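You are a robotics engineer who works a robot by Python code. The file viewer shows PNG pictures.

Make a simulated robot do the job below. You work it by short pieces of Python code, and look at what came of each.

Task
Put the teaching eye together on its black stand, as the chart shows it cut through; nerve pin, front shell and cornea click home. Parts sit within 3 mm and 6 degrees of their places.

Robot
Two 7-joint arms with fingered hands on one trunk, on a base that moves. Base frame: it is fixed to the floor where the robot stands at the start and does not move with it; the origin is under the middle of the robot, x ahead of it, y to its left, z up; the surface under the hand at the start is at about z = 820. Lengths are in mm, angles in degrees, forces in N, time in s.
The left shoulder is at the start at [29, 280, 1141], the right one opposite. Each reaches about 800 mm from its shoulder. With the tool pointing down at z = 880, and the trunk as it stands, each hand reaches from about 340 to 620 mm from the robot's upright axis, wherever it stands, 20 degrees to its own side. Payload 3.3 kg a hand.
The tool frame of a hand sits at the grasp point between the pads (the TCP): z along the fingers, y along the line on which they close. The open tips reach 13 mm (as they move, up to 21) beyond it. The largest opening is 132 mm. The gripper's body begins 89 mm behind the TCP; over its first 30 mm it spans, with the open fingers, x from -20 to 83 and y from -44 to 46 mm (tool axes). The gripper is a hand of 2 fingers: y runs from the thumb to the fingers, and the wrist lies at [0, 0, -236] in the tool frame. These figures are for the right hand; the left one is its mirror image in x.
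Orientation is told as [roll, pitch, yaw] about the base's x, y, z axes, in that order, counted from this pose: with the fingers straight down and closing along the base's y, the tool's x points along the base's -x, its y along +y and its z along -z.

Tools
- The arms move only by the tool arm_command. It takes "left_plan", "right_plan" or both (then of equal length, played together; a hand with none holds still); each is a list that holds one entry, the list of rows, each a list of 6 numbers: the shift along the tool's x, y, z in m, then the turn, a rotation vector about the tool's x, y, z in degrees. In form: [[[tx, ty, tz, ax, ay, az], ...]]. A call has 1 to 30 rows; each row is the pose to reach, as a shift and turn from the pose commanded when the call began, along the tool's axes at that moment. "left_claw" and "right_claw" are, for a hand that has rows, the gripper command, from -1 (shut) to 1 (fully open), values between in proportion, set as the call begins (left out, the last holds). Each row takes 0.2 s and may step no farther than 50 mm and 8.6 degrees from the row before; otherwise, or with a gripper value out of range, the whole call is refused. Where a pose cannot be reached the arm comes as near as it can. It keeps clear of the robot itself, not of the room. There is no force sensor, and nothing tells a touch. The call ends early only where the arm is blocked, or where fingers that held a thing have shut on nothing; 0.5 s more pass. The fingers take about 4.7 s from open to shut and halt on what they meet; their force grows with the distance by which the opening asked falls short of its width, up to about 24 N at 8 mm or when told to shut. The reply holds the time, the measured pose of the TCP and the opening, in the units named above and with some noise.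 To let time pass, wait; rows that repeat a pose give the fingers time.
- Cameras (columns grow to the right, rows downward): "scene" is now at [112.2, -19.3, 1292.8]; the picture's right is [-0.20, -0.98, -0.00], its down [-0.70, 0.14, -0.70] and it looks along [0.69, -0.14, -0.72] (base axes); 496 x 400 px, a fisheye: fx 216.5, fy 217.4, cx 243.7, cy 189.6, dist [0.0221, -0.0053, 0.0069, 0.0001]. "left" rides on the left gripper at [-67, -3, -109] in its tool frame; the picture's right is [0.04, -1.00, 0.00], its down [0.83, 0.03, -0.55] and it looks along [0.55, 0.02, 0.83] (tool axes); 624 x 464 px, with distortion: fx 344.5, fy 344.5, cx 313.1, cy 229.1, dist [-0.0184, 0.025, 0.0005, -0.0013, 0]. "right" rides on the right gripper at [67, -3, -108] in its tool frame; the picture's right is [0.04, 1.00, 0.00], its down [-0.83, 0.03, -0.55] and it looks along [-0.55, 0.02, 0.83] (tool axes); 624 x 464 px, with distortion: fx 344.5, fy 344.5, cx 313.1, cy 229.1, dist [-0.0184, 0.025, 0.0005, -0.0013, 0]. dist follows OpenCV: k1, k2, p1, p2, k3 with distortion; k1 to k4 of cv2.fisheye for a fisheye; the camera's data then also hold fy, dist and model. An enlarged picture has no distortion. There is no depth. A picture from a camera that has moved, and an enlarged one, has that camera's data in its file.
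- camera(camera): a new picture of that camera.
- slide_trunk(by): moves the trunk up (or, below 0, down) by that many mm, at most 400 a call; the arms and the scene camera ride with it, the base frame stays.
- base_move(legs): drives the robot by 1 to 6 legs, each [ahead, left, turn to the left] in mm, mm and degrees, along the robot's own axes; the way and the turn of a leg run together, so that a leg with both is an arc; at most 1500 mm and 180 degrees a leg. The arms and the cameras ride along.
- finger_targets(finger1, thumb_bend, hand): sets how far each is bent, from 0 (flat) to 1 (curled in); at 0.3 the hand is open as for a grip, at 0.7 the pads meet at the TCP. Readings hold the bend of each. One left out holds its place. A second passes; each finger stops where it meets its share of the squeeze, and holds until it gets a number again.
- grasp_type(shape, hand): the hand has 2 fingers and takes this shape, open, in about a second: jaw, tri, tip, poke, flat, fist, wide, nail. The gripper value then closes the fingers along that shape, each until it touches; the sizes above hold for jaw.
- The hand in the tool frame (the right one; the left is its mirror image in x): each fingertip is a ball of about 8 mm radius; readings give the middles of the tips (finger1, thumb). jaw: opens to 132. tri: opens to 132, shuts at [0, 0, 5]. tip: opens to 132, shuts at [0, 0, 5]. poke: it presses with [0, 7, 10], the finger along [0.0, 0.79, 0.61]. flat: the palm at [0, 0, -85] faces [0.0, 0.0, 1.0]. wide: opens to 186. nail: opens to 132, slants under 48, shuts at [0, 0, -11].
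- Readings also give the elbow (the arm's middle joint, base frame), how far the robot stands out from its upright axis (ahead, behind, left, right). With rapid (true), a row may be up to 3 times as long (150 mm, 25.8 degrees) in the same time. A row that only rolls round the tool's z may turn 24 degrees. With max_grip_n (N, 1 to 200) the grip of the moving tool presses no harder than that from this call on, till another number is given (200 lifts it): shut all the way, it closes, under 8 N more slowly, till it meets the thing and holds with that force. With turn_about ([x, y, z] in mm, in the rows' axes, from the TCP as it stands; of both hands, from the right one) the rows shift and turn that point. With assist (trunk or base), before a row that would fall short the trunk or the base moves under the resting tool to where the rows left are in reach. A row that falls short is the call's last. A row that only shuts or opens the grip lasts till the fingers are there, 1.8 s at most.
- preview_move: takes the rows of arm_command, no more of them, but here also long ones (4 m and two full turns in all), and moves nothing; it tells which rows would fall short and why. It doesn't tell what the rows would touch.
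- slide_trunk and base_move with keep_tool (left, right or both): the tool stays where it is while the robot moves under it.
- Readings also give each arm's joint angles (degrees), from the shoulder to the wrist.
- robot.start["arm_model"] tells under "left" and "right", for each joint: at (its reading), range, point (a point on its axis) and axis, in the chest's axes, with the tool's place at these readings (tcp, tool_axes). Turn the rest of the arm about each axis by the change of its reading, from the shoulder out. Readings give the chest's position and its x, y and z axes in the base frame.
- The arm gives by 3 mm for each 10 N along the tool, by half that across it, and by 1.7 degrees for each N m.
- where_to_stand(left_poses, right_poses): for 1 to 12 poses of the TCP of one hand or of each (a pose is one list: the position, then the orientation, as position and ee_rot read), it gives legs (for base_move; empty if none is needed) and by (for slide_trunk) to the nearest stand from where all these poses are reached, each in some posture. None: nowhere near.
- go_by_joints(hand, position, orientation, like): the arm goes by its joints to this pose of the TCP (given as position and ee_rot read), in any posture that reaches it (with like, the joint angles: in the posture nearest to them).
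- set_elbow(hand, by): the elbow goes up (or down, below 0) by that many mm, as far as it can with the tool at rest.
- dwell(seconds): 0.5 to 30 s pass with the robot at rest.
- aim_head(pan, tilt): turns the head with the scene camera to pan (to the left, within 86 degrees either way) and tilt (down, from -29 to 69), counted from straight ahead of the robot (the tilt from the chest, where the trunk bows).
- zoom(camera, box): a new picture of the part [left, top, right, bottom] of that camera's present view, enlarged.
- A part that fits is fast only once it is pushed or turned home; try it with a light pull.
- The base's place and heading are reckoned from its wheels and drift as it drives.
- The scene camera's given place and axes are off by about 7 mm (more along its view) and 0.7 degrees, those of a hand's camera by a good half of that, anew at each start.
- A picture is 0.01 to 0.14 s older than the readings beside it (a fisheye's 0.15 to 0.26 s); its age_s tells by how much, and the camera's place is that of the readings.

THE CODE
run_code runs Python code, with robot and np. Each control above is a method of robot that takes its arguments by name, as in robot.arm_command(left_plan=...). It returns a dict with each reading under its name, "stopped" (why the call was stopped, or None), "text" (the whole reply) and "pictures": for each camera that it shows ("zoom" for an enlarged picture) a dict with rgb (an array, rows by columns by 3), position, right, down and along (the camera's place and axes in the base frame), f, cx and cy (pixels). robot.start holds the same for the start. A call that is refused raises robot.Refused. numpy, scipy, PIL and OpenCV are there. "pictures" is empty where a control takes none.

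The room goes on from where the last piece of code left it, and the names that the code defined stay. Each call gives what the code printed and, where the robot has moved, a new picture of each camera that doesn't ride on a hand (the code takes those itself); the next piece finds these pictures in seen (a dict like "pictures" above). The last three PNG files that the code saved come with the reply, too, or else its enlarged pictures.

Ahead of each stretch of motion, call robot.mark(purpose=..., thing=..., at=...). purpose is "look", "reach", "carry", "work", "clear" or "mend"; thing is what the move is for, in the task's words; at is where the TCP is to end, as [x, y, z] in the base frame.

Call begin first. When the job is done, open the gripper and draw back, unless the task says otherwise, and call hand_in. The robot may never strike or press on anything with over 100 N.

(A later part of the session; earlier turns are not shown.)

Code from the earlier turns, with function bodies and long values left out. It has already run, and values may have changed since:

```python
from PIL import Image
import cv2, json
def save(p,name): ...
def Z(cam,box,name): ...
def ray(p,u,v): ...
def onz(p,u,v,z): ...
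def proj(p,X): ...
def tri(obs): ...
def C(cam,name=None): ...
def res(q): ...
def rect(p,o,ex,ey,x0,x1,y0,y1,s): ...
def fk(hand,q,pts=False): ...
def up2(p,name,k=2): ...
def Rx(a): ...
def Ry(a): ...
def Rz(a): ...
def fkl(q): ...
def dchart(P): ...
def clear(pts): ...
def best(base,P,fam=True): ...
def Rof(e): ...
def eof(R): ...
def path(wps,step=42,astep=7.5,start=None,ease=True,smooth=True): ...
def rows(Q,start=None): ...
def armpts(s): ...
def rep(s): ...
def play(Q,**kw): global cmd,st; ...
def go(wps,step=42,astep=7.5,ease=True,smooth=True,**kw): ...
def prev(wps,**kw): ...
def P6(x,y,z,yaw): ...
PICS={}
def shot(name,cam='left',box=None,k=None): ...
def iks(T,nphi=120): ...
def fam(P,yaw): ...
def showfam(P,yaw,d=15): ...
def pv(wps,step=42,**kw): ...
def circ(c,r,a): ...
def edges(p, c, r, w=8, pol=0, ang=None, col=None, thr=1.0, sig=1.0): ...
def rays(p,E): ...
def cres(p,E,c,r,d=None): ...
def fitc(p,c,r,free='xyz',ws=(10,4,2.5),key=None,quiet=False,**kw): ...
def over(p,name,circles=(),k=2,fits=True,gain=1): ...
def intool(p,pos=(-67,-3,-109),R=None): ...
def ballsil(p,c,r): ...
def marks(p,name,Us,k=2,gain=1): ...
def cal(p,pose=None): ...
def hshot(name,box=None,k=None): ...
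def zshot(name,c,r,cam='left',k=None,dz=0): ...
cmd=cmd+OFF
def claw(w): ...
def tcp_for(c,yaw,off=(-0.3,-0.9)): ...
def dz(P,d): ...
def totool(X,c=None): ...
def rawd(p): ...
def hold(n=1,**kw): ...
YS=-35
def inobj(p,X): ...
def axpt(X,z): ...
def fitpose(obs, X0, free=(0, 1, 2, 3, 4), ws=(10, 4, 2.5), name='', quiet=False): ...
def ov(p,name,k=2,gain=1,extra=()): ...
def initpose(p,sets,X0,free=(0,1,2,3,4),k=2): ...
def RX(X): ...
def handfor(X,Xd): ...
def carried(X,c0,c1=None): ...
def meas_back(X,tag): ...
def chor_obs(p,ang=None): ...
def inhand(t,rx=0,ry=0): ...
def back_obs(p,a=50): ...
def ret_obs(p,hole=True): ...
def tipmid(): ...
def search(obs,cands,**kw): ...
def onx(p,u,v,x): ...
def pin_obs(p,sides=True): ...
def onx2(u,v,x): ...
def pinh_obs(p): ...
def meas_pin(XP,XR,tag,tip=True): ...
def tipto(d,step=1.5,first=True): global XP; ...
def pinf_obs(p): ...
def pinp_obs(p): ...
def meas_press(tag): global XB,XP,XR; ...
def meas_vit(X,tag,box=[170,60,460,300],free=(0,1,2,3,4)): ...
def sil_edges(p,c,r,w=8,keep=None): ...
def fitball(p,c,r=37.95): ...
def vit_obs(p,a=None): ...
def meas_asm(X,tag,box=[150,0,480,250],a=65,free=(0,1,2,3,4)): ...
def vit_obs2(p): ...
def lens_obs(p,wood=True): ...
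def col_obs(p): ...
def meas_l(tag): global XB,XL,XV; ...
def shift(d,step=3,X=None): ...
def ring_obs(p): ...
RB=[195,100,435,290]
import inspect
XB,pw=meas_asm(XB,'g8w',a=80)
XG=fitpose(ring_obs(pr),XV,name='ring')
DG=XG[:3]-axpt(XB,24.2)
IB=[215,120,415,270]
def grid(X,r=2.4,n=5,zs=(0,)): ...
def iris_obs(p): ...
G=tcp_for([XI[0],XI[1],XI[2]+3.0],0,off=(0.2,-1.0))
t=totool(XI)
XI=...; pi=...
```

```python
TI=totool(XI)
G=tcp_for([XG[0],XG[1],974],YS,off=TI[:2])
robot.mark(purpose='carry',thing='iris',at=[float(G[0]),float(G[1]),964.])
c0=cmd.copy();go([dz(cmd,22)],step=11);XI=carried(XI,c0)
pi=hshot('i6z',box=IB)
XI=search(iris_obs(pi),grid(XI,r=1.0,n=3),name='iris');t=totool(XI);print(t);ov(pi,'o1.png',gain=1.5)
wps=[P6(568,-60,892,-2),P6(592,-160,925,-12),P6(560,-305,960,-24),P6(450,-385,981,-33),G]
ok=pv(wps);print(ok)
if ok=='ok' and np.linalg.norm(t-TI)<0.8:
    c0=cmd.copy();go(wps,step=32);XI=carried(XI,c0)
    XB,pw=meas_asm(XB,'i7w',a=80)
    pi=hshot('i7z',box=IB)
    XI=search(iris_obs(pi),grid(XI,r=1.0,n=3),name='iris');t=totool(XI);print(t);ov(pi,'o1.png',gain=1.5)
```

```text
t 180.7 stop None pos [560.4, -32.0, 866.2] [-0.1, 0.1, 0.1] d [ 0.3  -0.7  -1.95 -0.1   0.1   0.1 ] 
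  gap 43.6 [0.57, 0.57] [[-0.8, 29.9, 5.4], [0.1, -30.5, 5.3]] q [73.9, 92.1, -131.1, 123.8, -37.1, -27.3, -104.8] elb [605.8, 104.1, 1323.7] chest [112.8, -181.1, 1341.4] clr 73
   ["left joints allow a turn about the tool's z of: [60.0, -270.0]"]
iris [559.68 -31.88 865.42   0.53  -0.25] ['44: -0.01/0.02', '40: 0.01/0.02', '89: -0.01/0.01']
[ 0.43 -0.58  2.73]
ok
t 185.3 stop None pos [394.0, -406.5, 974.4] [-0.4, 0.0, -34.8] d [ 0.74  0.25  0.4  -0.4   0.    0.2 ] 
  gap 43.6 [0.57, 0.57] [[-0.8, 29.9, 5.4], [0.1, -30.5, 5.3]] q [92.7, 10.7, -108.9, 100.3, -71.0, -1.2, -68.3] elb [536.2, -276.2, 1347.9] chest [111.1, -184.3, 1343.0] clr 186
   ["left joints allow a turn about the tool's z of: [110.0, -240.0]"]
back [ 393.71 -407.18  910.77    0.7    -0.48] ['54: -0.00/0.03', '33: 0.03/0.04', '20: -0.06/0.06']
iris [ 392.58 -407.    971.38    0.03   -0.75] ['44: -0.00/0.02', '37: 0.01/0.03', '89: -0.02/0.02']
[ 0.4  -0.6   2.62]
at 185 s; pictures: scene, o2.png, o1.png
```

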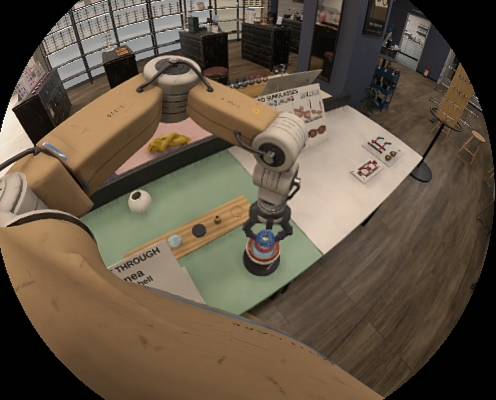

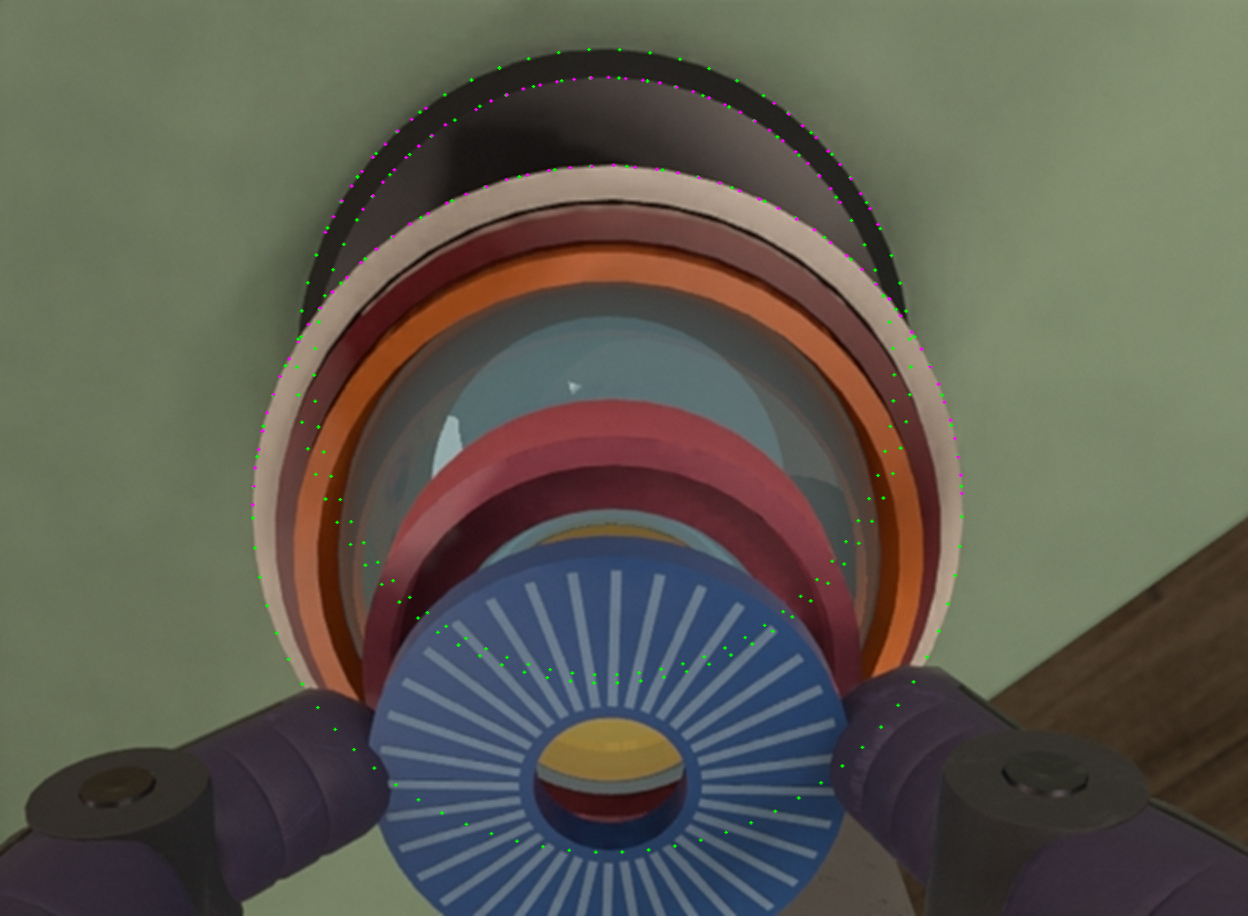

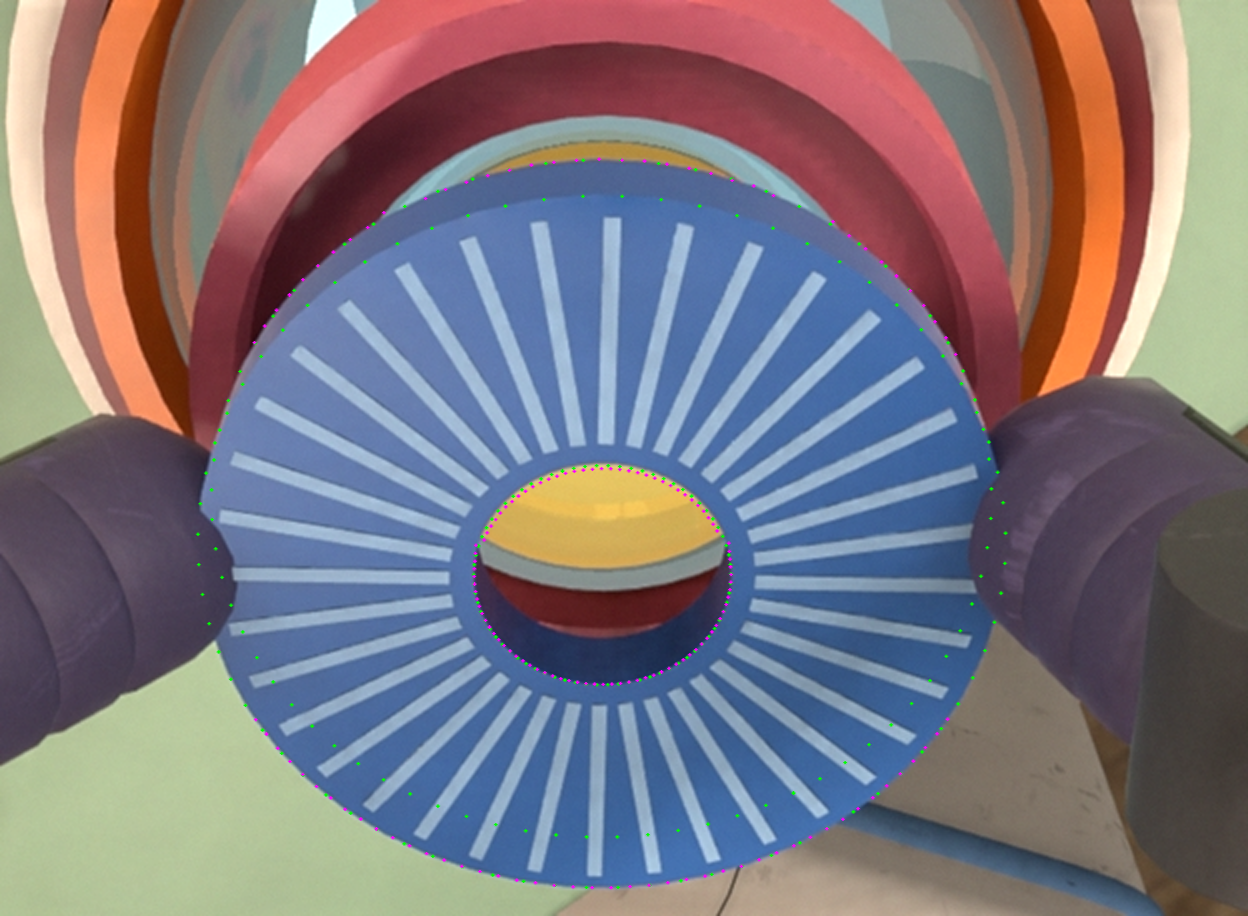

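```python
def ringX(): return np.r_[axpt(XB,24.2)+DG,XB[3:]]
XG=ringX()
T=axpt(XG,15+14.2-2.65)
d=T-XI[:3];print(d);d[:2]*=0.7
XI=shift(d,step=4,X=XI)
XB,pw=meas_asm(XB,'i8w',a=80);XG=ringX()
pi=hshot('i8z',box=RB)
XI=fitpose(iris_obs(pi),XI,name='iris');print(totool(XI))
XG2=fitpose([(pi,15,29,dict(col=[-0.6,0.6,-0.6],ang=[(-50,50)],thr=0.3)),(pi,15,25.9,dict(col=[1,0,0],ang=[(-55,55)],wmax=5)),(pi,0,29,dict(col=[-1,0.6,0],ang=[(-55,55)]))],XG,free=(0,1),name='ring')
ov(pi,'o1.png',gain=1.5)
h=XI[2]-XG[2];print(h,axpt(XG,h)-XI[:3],axpt(XG2,h)-XI[:3])
```

```text
[ 0.37 -0.7  -9.89]
t 186.5 stop None pos [395.1, -407.5, 964.1] [-0.3, -0.1, -34.8] d [ 1.58 -0.26 -0.01 -0.3  -0.1   0.2 ] 
  gap 43.6 [0.57, 0.57] [[-0.8, 29.9, 5.4], [0.1, -30.5, 5.3]] q [91.4, 10.4, -109.7, 99.1, -70.2, -2.2, -69.2] elb [535.4, -276.5, 1338.4] chest [111.0, -184.4, 1343.0] clr 185
   ["left joints allow a turn about the tool's z of: [120.0, -240.0]"]
back [ 393.54 -407.23  910.68    0.68   -0.46] ['54: -0.00/0.02', '33: 0.02/0.03', '20: -0.05/0.05']
iris [ 392.92 -407.51  961.48    0.02   -0.61] ['44: -0.00/0.01', '39: 0.01/0.01', '78: -0.01/0.02']
[ 0.33 -0.56  2.63]
ring [ 393.09 -407.35  934.84    0.68   -0.46] ['12: 0.02/0.02', '37: 0.03/0.04', '37: -0.06/0.06']
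26.631592443845534 [-0.12 -0.23 -0.  ] [-0.05 -0.16 -0.  ]
at 186 s; pictures: scene, o2.png, o1.png
```

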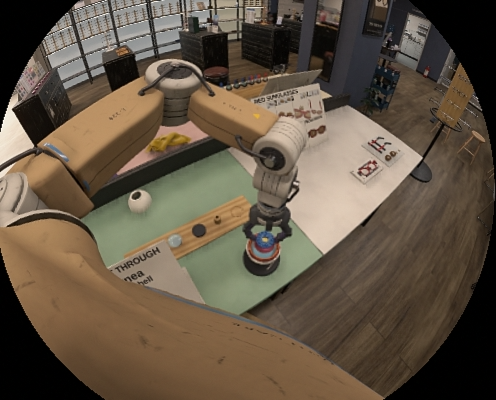

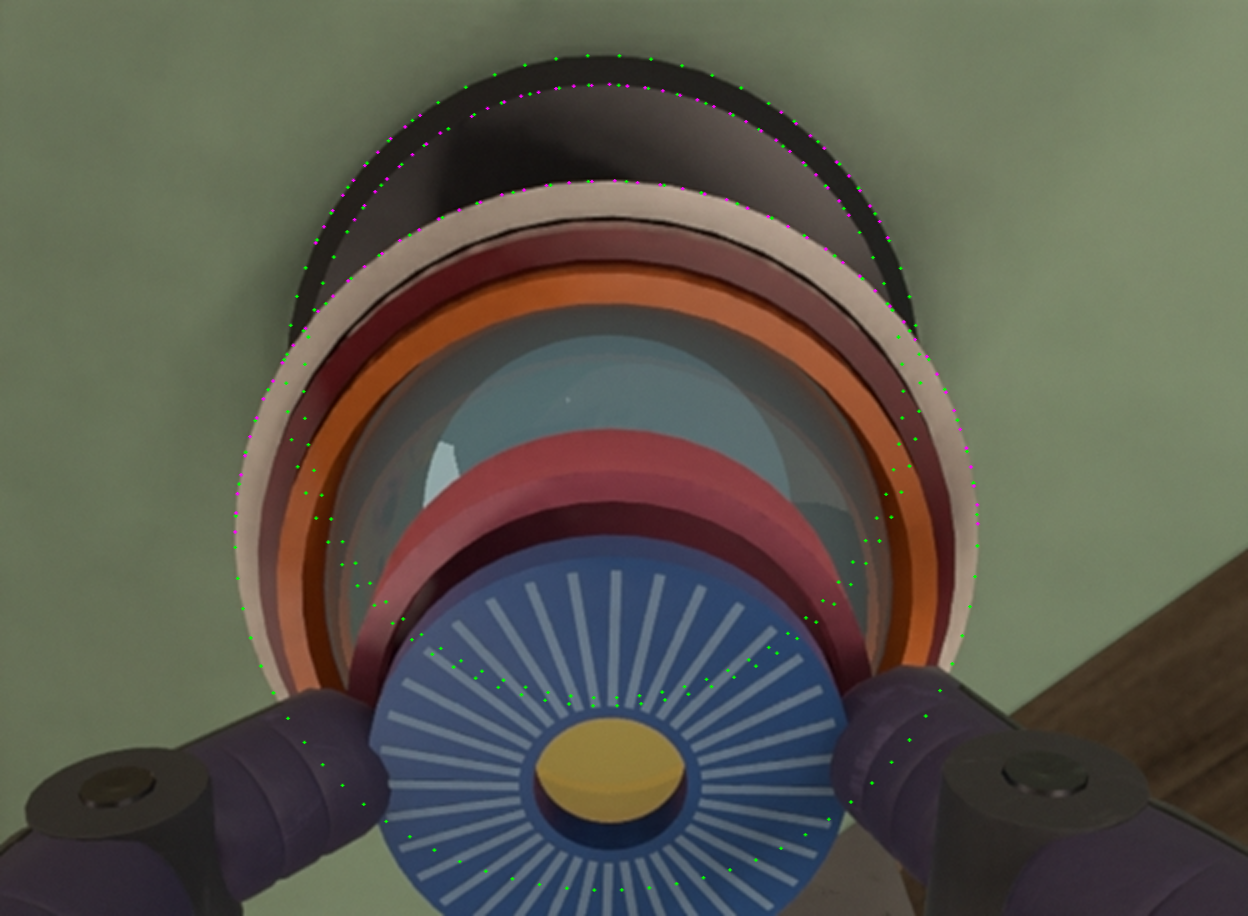

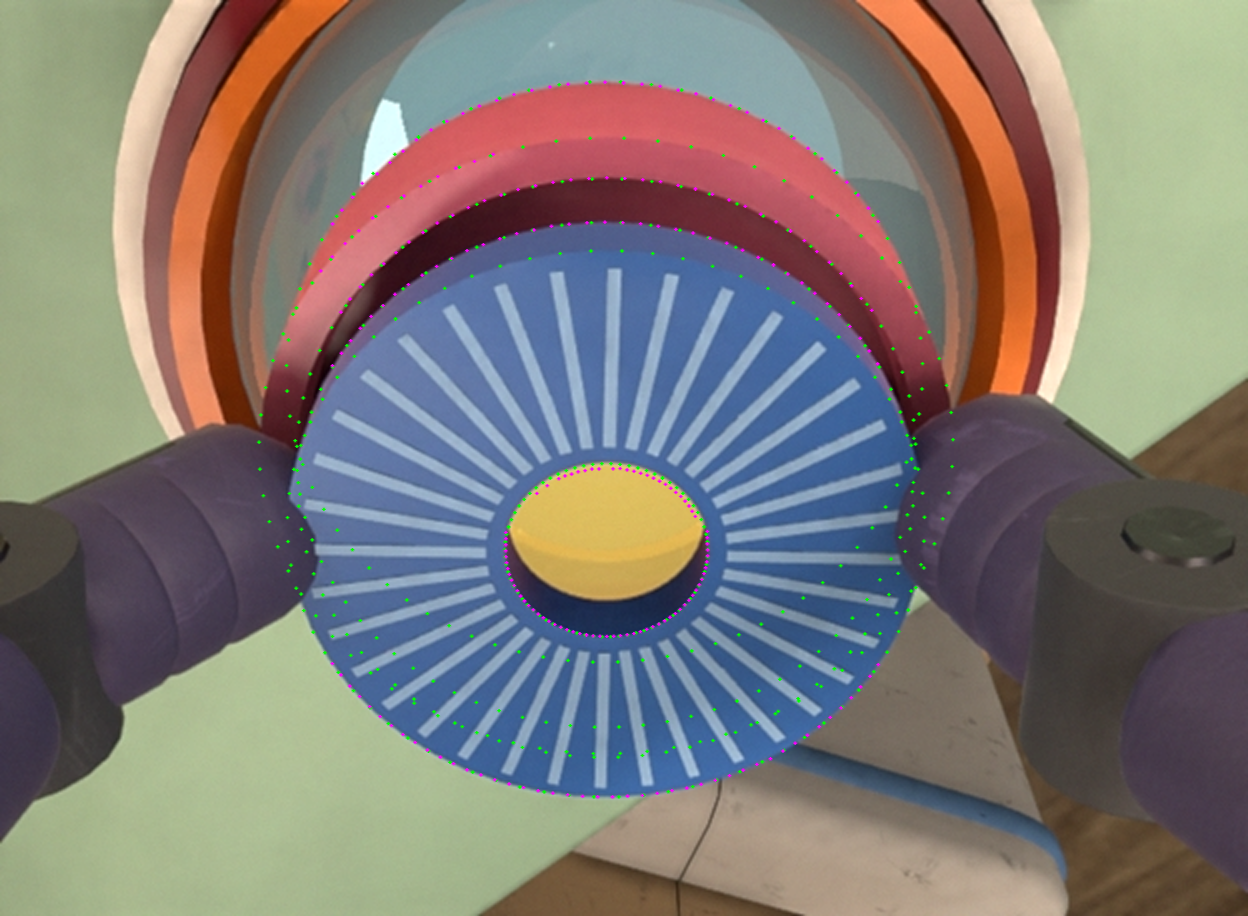

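```python
robot.mark(purpose='clear',thing='iris',at=[float(cmd[0]),float(cmd[1]),980.])
hold(1,left_claw=claw(60))
pi=hshot('i9z',box=RB)
XI=np.r_[axpt(XG,17.5),XG[3:]]
XI=search(iris_obs(pi)[:2]+[(pi,0,7.94,dict(col=[0,0.5,1],ang=[(110,250)]))],grid(XI,r=1.0,n=5),name='iris');ov(pi,'o1.png',gain=1.5)
h=XI[2]-XG[2];print(h,axpt(XG,h)-XI[:3])
```

```text
t 187.5 stop None pos [395.1, -407.4, 964.2] [-0.3, -0.1, -34.8] d [ 1.58 -0.16  0.09 -0.3  -0.1   0.2 ] 
  gap 60.1 [0.52, 0.52] [[0.8, 38.1, 5.3], [-0.1, -39.5, 5.1]] q [91.4, 10.5, -109.7, 99.1, -70.2, -2.2, -69.2] elb [535.4, -276.5, 1338.4] chest [111.0, -184.4, 1343.0] clr 185
   ["left joints allow a turn about the tool's z of: [120.0, -240.0]"]
iris [ 393.06 -407.54  952.13    0.49   -0.39] ['44: 0.00/0.01', '26: 0.00/0.08', '47: -0.01/0.01']
17.28735998082061 [-0.18 -0.08 -0.  ]
at 187 s; pictures: scene, o1.png
```

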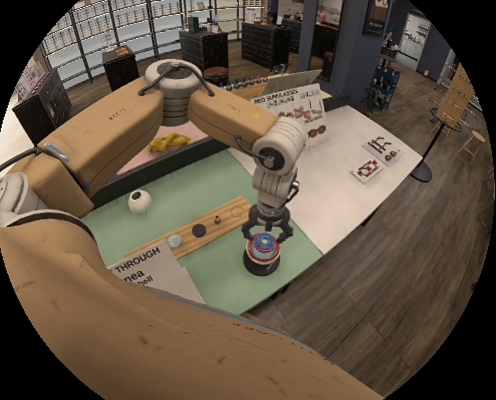

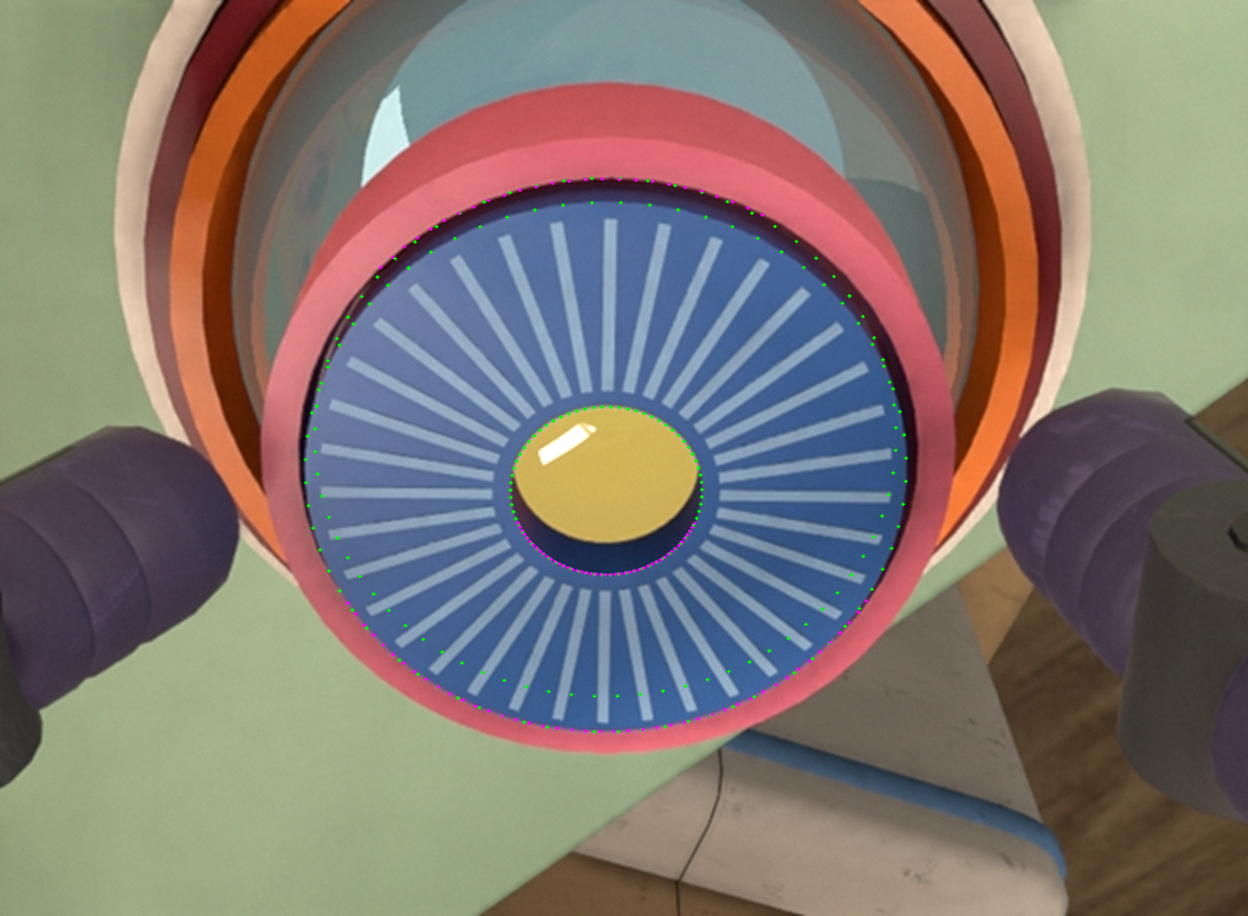

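```python
print(list(PICS.keys()))
ps=zshot('f0',[807,-85,875],62,cam='scene',dz=55)
Image.fromarray(cv2.resize(ps['rgb'],None,fx=2,fy=2,interpolation=cv2.INTER_CUBIC)).save('o1.png')
import os;print(os.listdir('.'))
```

```text
['a0', 'a0s', 'a0z', 'f1', 'f2', 'h0', 'b0', '_t', 'b0z', 'b0r', 'b1z', 'b1', 'b1r', 'b2z', 'b2', 'b3z', 'c0', 'c0z', 'c0s', 'c0y', 'c1y', 'c1z', 'c1s', 'c2y', 'c2z', 'c3', 'c3z', 'd0', 'd0z', 'd0a', 'd0b', 'd1z', 'd2z', 'd3z', 'd4z', 'd5z', 'd6z', 'd7z', 'd8z', 'd9z', 'e0', 'e0z', 'e0i', 'e1z', 'e2z', 'e3z', 'e4z', 'e5z', 'e6z', 'e7z', 'e8z', 'e9z', 'e9y', 'g0s', 'g0', 'g0z', 'g0v', 'g0h', 'g1z', 'g2z', 'g3z', 'g4z', 'g5z', 'g5s', 'g5w', 'g5', 'g6z', 'g6w', 'g7z', 'g7w', 'g8z', 'g8w', 'g9z', 'g9w', 'g10z', 'g10w', 'g10s', 'g11w', 'g11s', 'g12z', 'g12w', 'h1', 'h1z', 'h1w', 'h2w', 'h2z', 'h3w', 'h3z', 'h4w', 'h4z', 'h5w', 'h5z', 'h5s', 'v0', 'v0z', 'v1z', 'v2z', 'v3z', 'v4s', 'v4a', 'v4b', 'v5z', 'v6z', 'v7z', 'v8z', 'v9z', 'v10z', 'v11z', 'v12z', 'v13z', 'v14z', 'v15z', 'v16z', 'v16w', 'v17z', 'v17w', 'v18z', 'v18w', 'v19w', 'v19z', 'l0', 'l0z', 'l0c', 'l1z', 'l2z', 'l3z', 'l4w', 'l4z', 'l5w', 'l5z', 'l6w', 'l6z', 'l7w', 'l7z', 'l7s', 'r0z', 'r1z', 'r2z', 'g5r', 'g6r', 'g7r', 'g8r', 'i1', 'i1z', 'i2z', 'i3z', 'i4z', 'i5z', 'i6z', 'i7w', 'i7z', 'i8w', 'i8z', 'i9z']
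['o3.png', 'g5.png', 'now.json', '.link', 'e0z.png', 'r.png', 'g5s.png', 'g0h.png', 'g0z.png', 'g11s.png', '.new', 'g0.png', 'c0.png', 'l0z.png', 'h1.png', '.mark', 'o0.png', 'h0.png', 'g10s.png', 'g5z.png', 'l7s.png', 'd0.png', '.shown', 'z3.png', 'h5s.png', 'z1.png', 'l0c.png', 'o1.png', 'a0z.png', 'c0s.png', 'l0.png', 'l.png', 'd0a.png', 'a0.png', 'b2.png', 'v0z.png', 'g0v.png', 'g11w.png', 'e0.png', 'printed.txt', 'r0z.png', 'c3.png', 'b0.png', 'g4z.png', 'd0b.png', 'o2.png', 'pics', 'z2.png', 'b1.png']
at 187 s; pictures: o1.png
```

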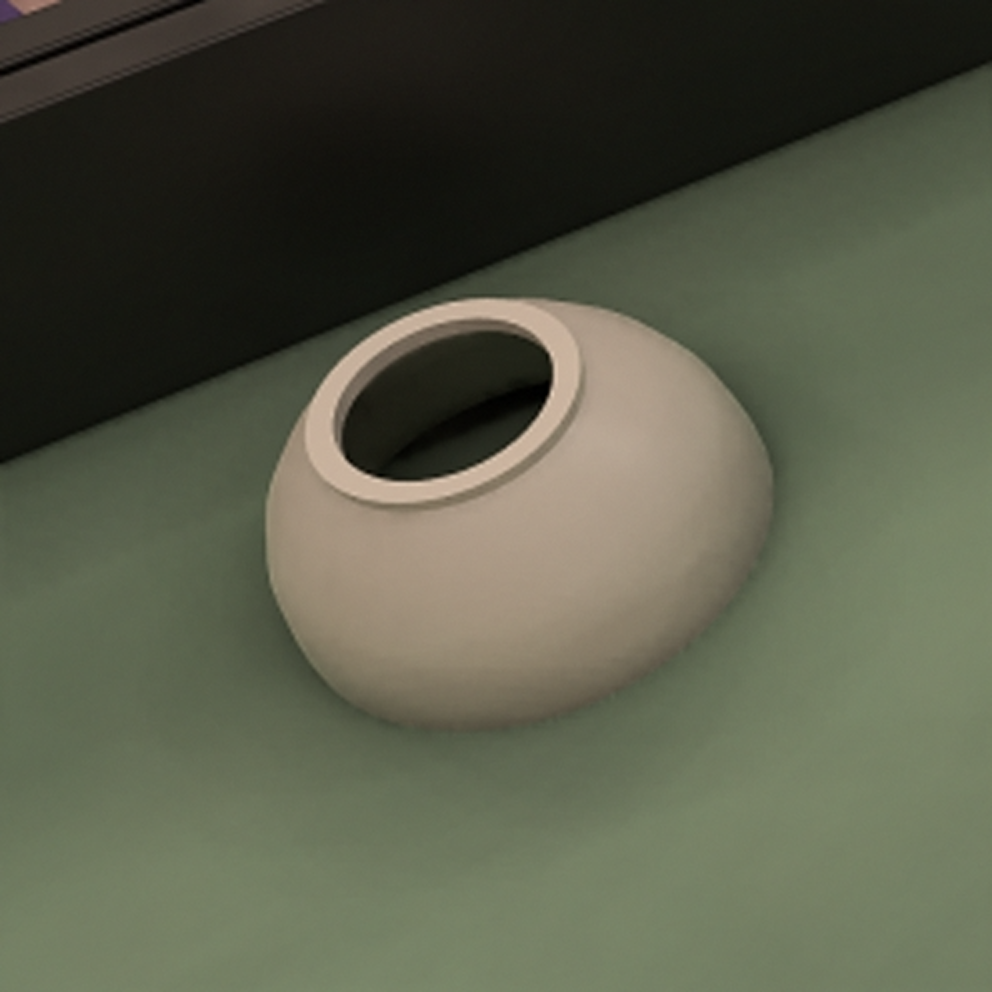

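```python
print(os.getcwd(), os.listdir('pics')[:30])
for n in ['z1.png','z2.png','z3.png']: print(n, Image.open(n).size)
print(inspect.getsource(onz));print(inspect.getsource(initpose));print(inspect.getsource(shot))
for u in [(0,462),(350,325),(990,60)]: print(onz(ps,np.array([[u[0]/2,u[1]/2]]),820))
Image.open('z1.png').save('o1.png');Image.open('z2.png').save('o2.png');Image.open('z3.png').save('o3.png')
```

```text
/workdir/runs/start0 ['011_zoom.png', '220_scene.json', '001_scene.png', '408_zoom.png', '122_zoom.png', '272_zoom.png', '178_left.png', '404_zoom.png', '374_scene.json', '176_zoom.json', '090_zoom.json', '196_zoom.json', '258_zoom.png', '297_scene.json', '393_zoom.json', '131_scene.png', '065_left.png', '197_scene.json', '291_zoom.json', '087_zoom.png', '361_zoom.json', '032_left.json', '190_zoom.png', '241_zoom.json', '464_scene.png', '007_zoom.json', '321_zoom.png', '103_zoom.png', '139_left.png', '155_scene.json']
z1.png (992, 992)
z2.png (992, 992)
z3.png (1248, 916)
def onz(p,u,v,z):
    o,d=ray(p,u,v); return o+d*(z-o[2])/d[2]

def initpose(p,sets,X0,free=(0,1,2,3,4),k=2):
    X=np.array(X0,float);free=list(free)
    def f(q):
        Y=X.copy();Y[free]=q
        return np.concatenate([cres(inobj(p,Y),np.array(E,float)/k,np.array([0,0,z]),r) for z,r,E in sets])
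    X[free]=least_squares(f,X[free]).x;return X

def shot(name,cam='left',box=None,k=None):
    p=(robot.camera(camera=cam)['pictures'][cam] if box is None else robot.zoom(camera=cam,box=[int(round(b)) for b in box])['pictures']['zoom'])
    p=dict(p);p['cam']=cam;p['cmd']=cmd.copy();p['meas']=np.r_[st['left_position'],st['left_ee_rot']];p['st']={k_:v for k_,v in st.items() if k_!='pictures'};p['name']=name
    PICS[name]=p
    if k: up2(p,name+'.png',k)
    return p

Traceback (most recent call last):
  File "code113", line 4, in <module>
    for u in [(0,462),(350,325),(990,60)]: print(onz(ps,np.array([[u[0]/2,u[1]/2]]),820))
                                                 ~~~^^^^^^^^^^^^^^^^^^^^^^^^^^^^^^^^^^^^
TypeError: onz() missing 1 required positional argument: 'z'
at 187 s; pictures: none, as the robot has not moved
```

```python
for u in [(0,462),(350,325),(990,60)]: print(onz(ps,u[0]/2,u[1]/2,820))
print(onz(ps,443/2,400/2,871))
print(sorted(os.listdir('pics'))[:40])
Image.open('z1.png').save('o1.png');Image.open('z2.png').save('o2.png')
```

```text
[897.15  23.94 820.  ]
[902.39 -52.27 820.  ]
[ 917.78 -205.51  820.  ]
[817.01 -80.46 871.  ]
['000_left.json', '000_left.png', '000_right.json', '000_right.png', '000_scene.json', '000_scene.png', '001_scene.json', '001_scene.png', '002_zoom.json', '002_zoom.png', '003_left.json', '003_left.png', '004_right.json', '004_right.png', '005_zoom.json', '005_zoom.png', '006_zoom.json', '006_zoom.png', '007_zoom.json', '007_zoom.png', '008_scene.json', '008_scene.png', '009_right.json', '009_right.png', '010_left.json', '010_left.png', '011_zoom.json', '011_zoom.png', '012_zoom.json', '012_zoom.png', '013_zoom.json', '013_zoom.png', '014_zoom.json', '014_zoom.png', '015_zoom.json', '015_zoom.png', '016_zoom.json', '016_zoom.png',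 '024_scene.json', '024_scene.png']
at 187 s; pictures: o1.png, o2.png
```

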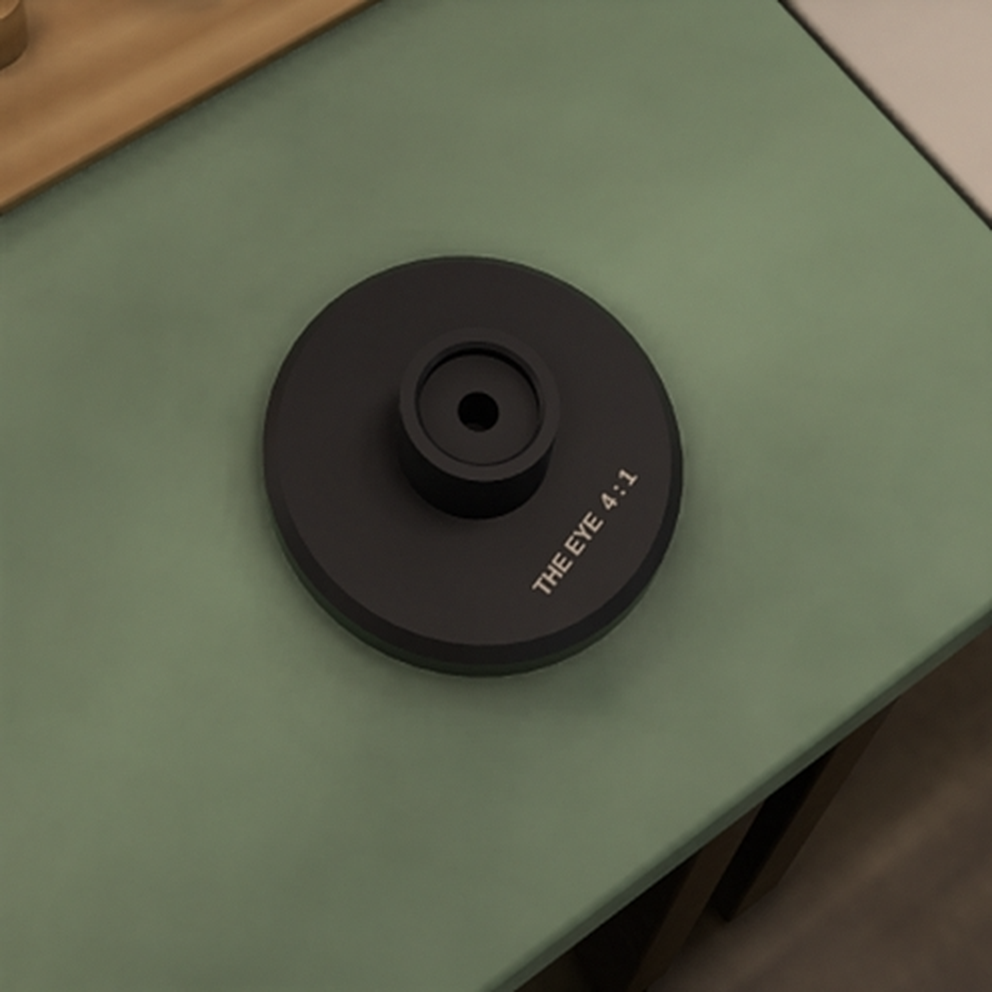

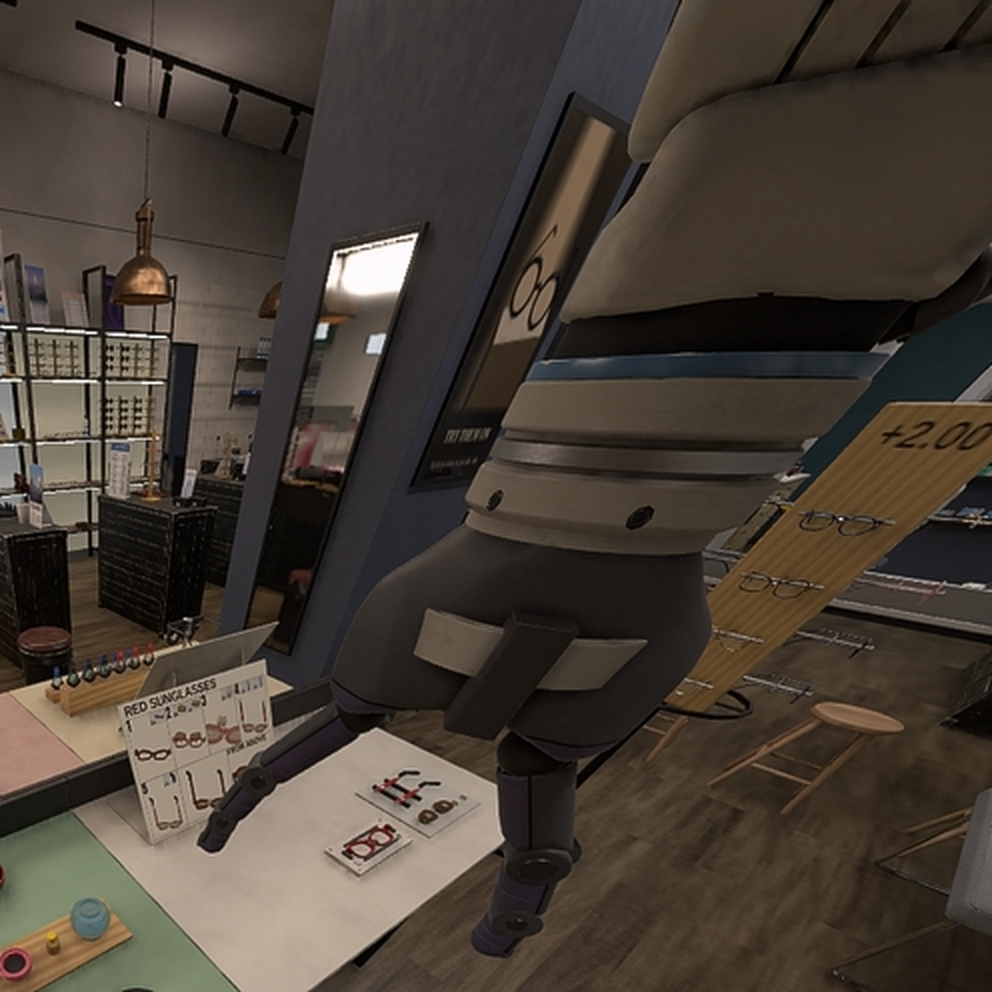

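```python
fs=[f for f in sorted(os.listdir('pics')) if f.endswith('zoom.png')][:12]
ims=[Image.open('pics/'+f).convert('RGB').resize((330,330)) for f in fs]
M=Image.new('RGB',(1320,990))
for i,im in enumerate(ims):M.paste(im,(i%4*330,i//4*330))
M.save('o1.png');print(fs)
```

```text
['002_zoom.png', '005_zoom.png', '006_zoom.png', '007_zoom.png', '011_zoom.png', '012_zoom.png', '013_zoom.png', '014_zoom.png', '015_zoom.png', '016_zoom.png', '025_zoom.png', '026_zoom.png']
at 187 s; pictures: o1.png
```

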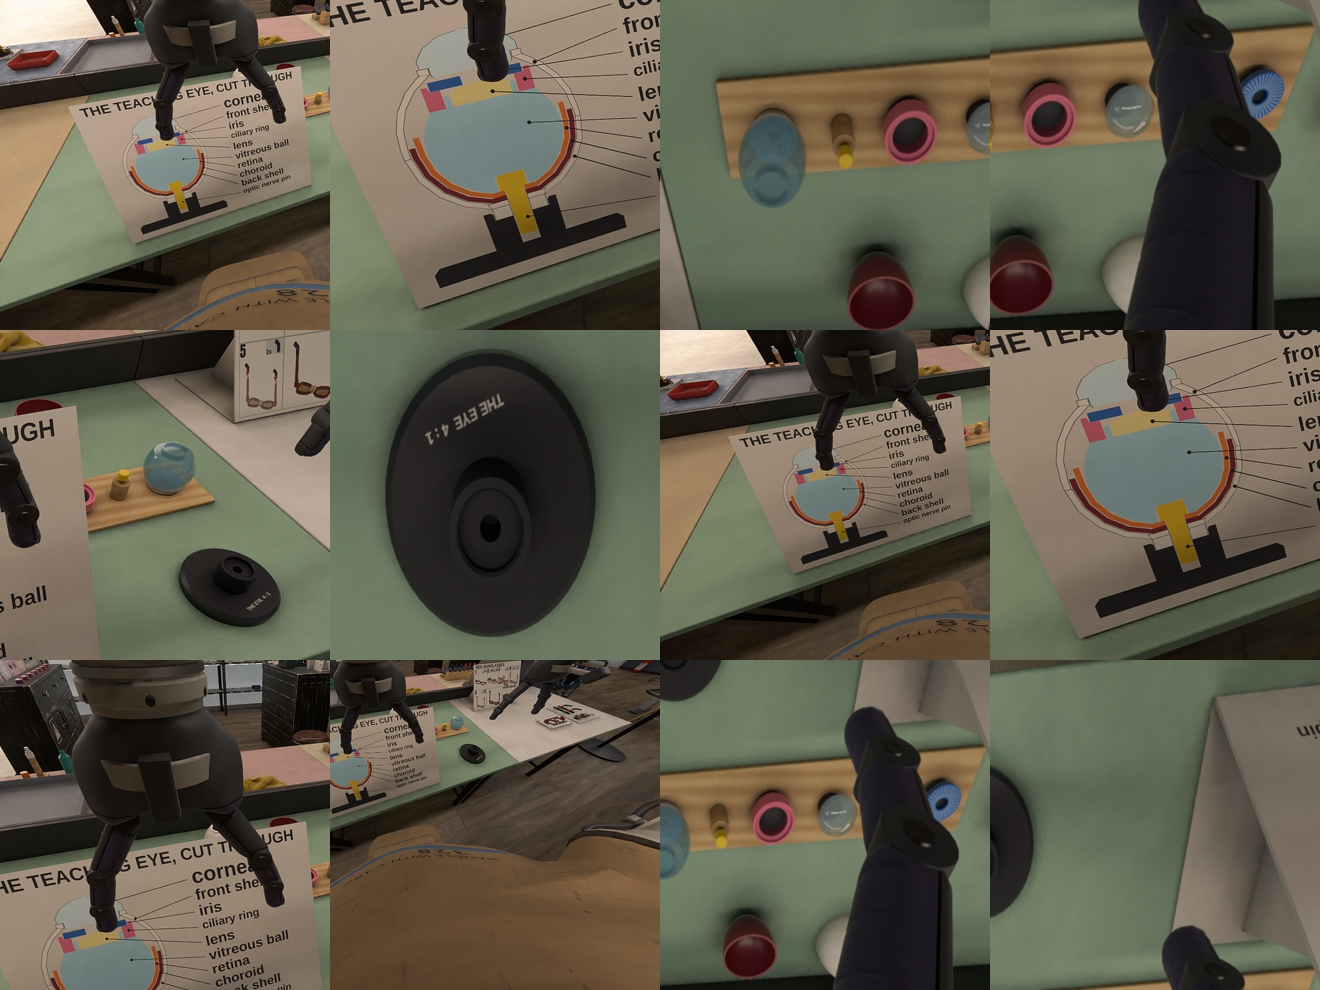

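```python
Image.open('pics/014_zoom.png').convert('RGB').crop((60,20,410,370)).resize((1225,1225),Image.BICUBIC).save('o1.png')
Image.open('l0c.png').save('o2.png')
for k in ['f1','f2']: print(PICS[k]['cam'],PICS[k]['cmd'])
Image.open('b0.png').save('o3.png');print(PICS['b0']['cmd'])
```

```text
left [ 420.  -394.4 1021.5    0.     0.   -40. ]
left [ 420.  -394.4 1021.5    0.     0.   -40. ]
[665.  281.6 946.5   0.    0.   60. ]
at 187 s; pictures: o1.png, o2.png, o3.png
```

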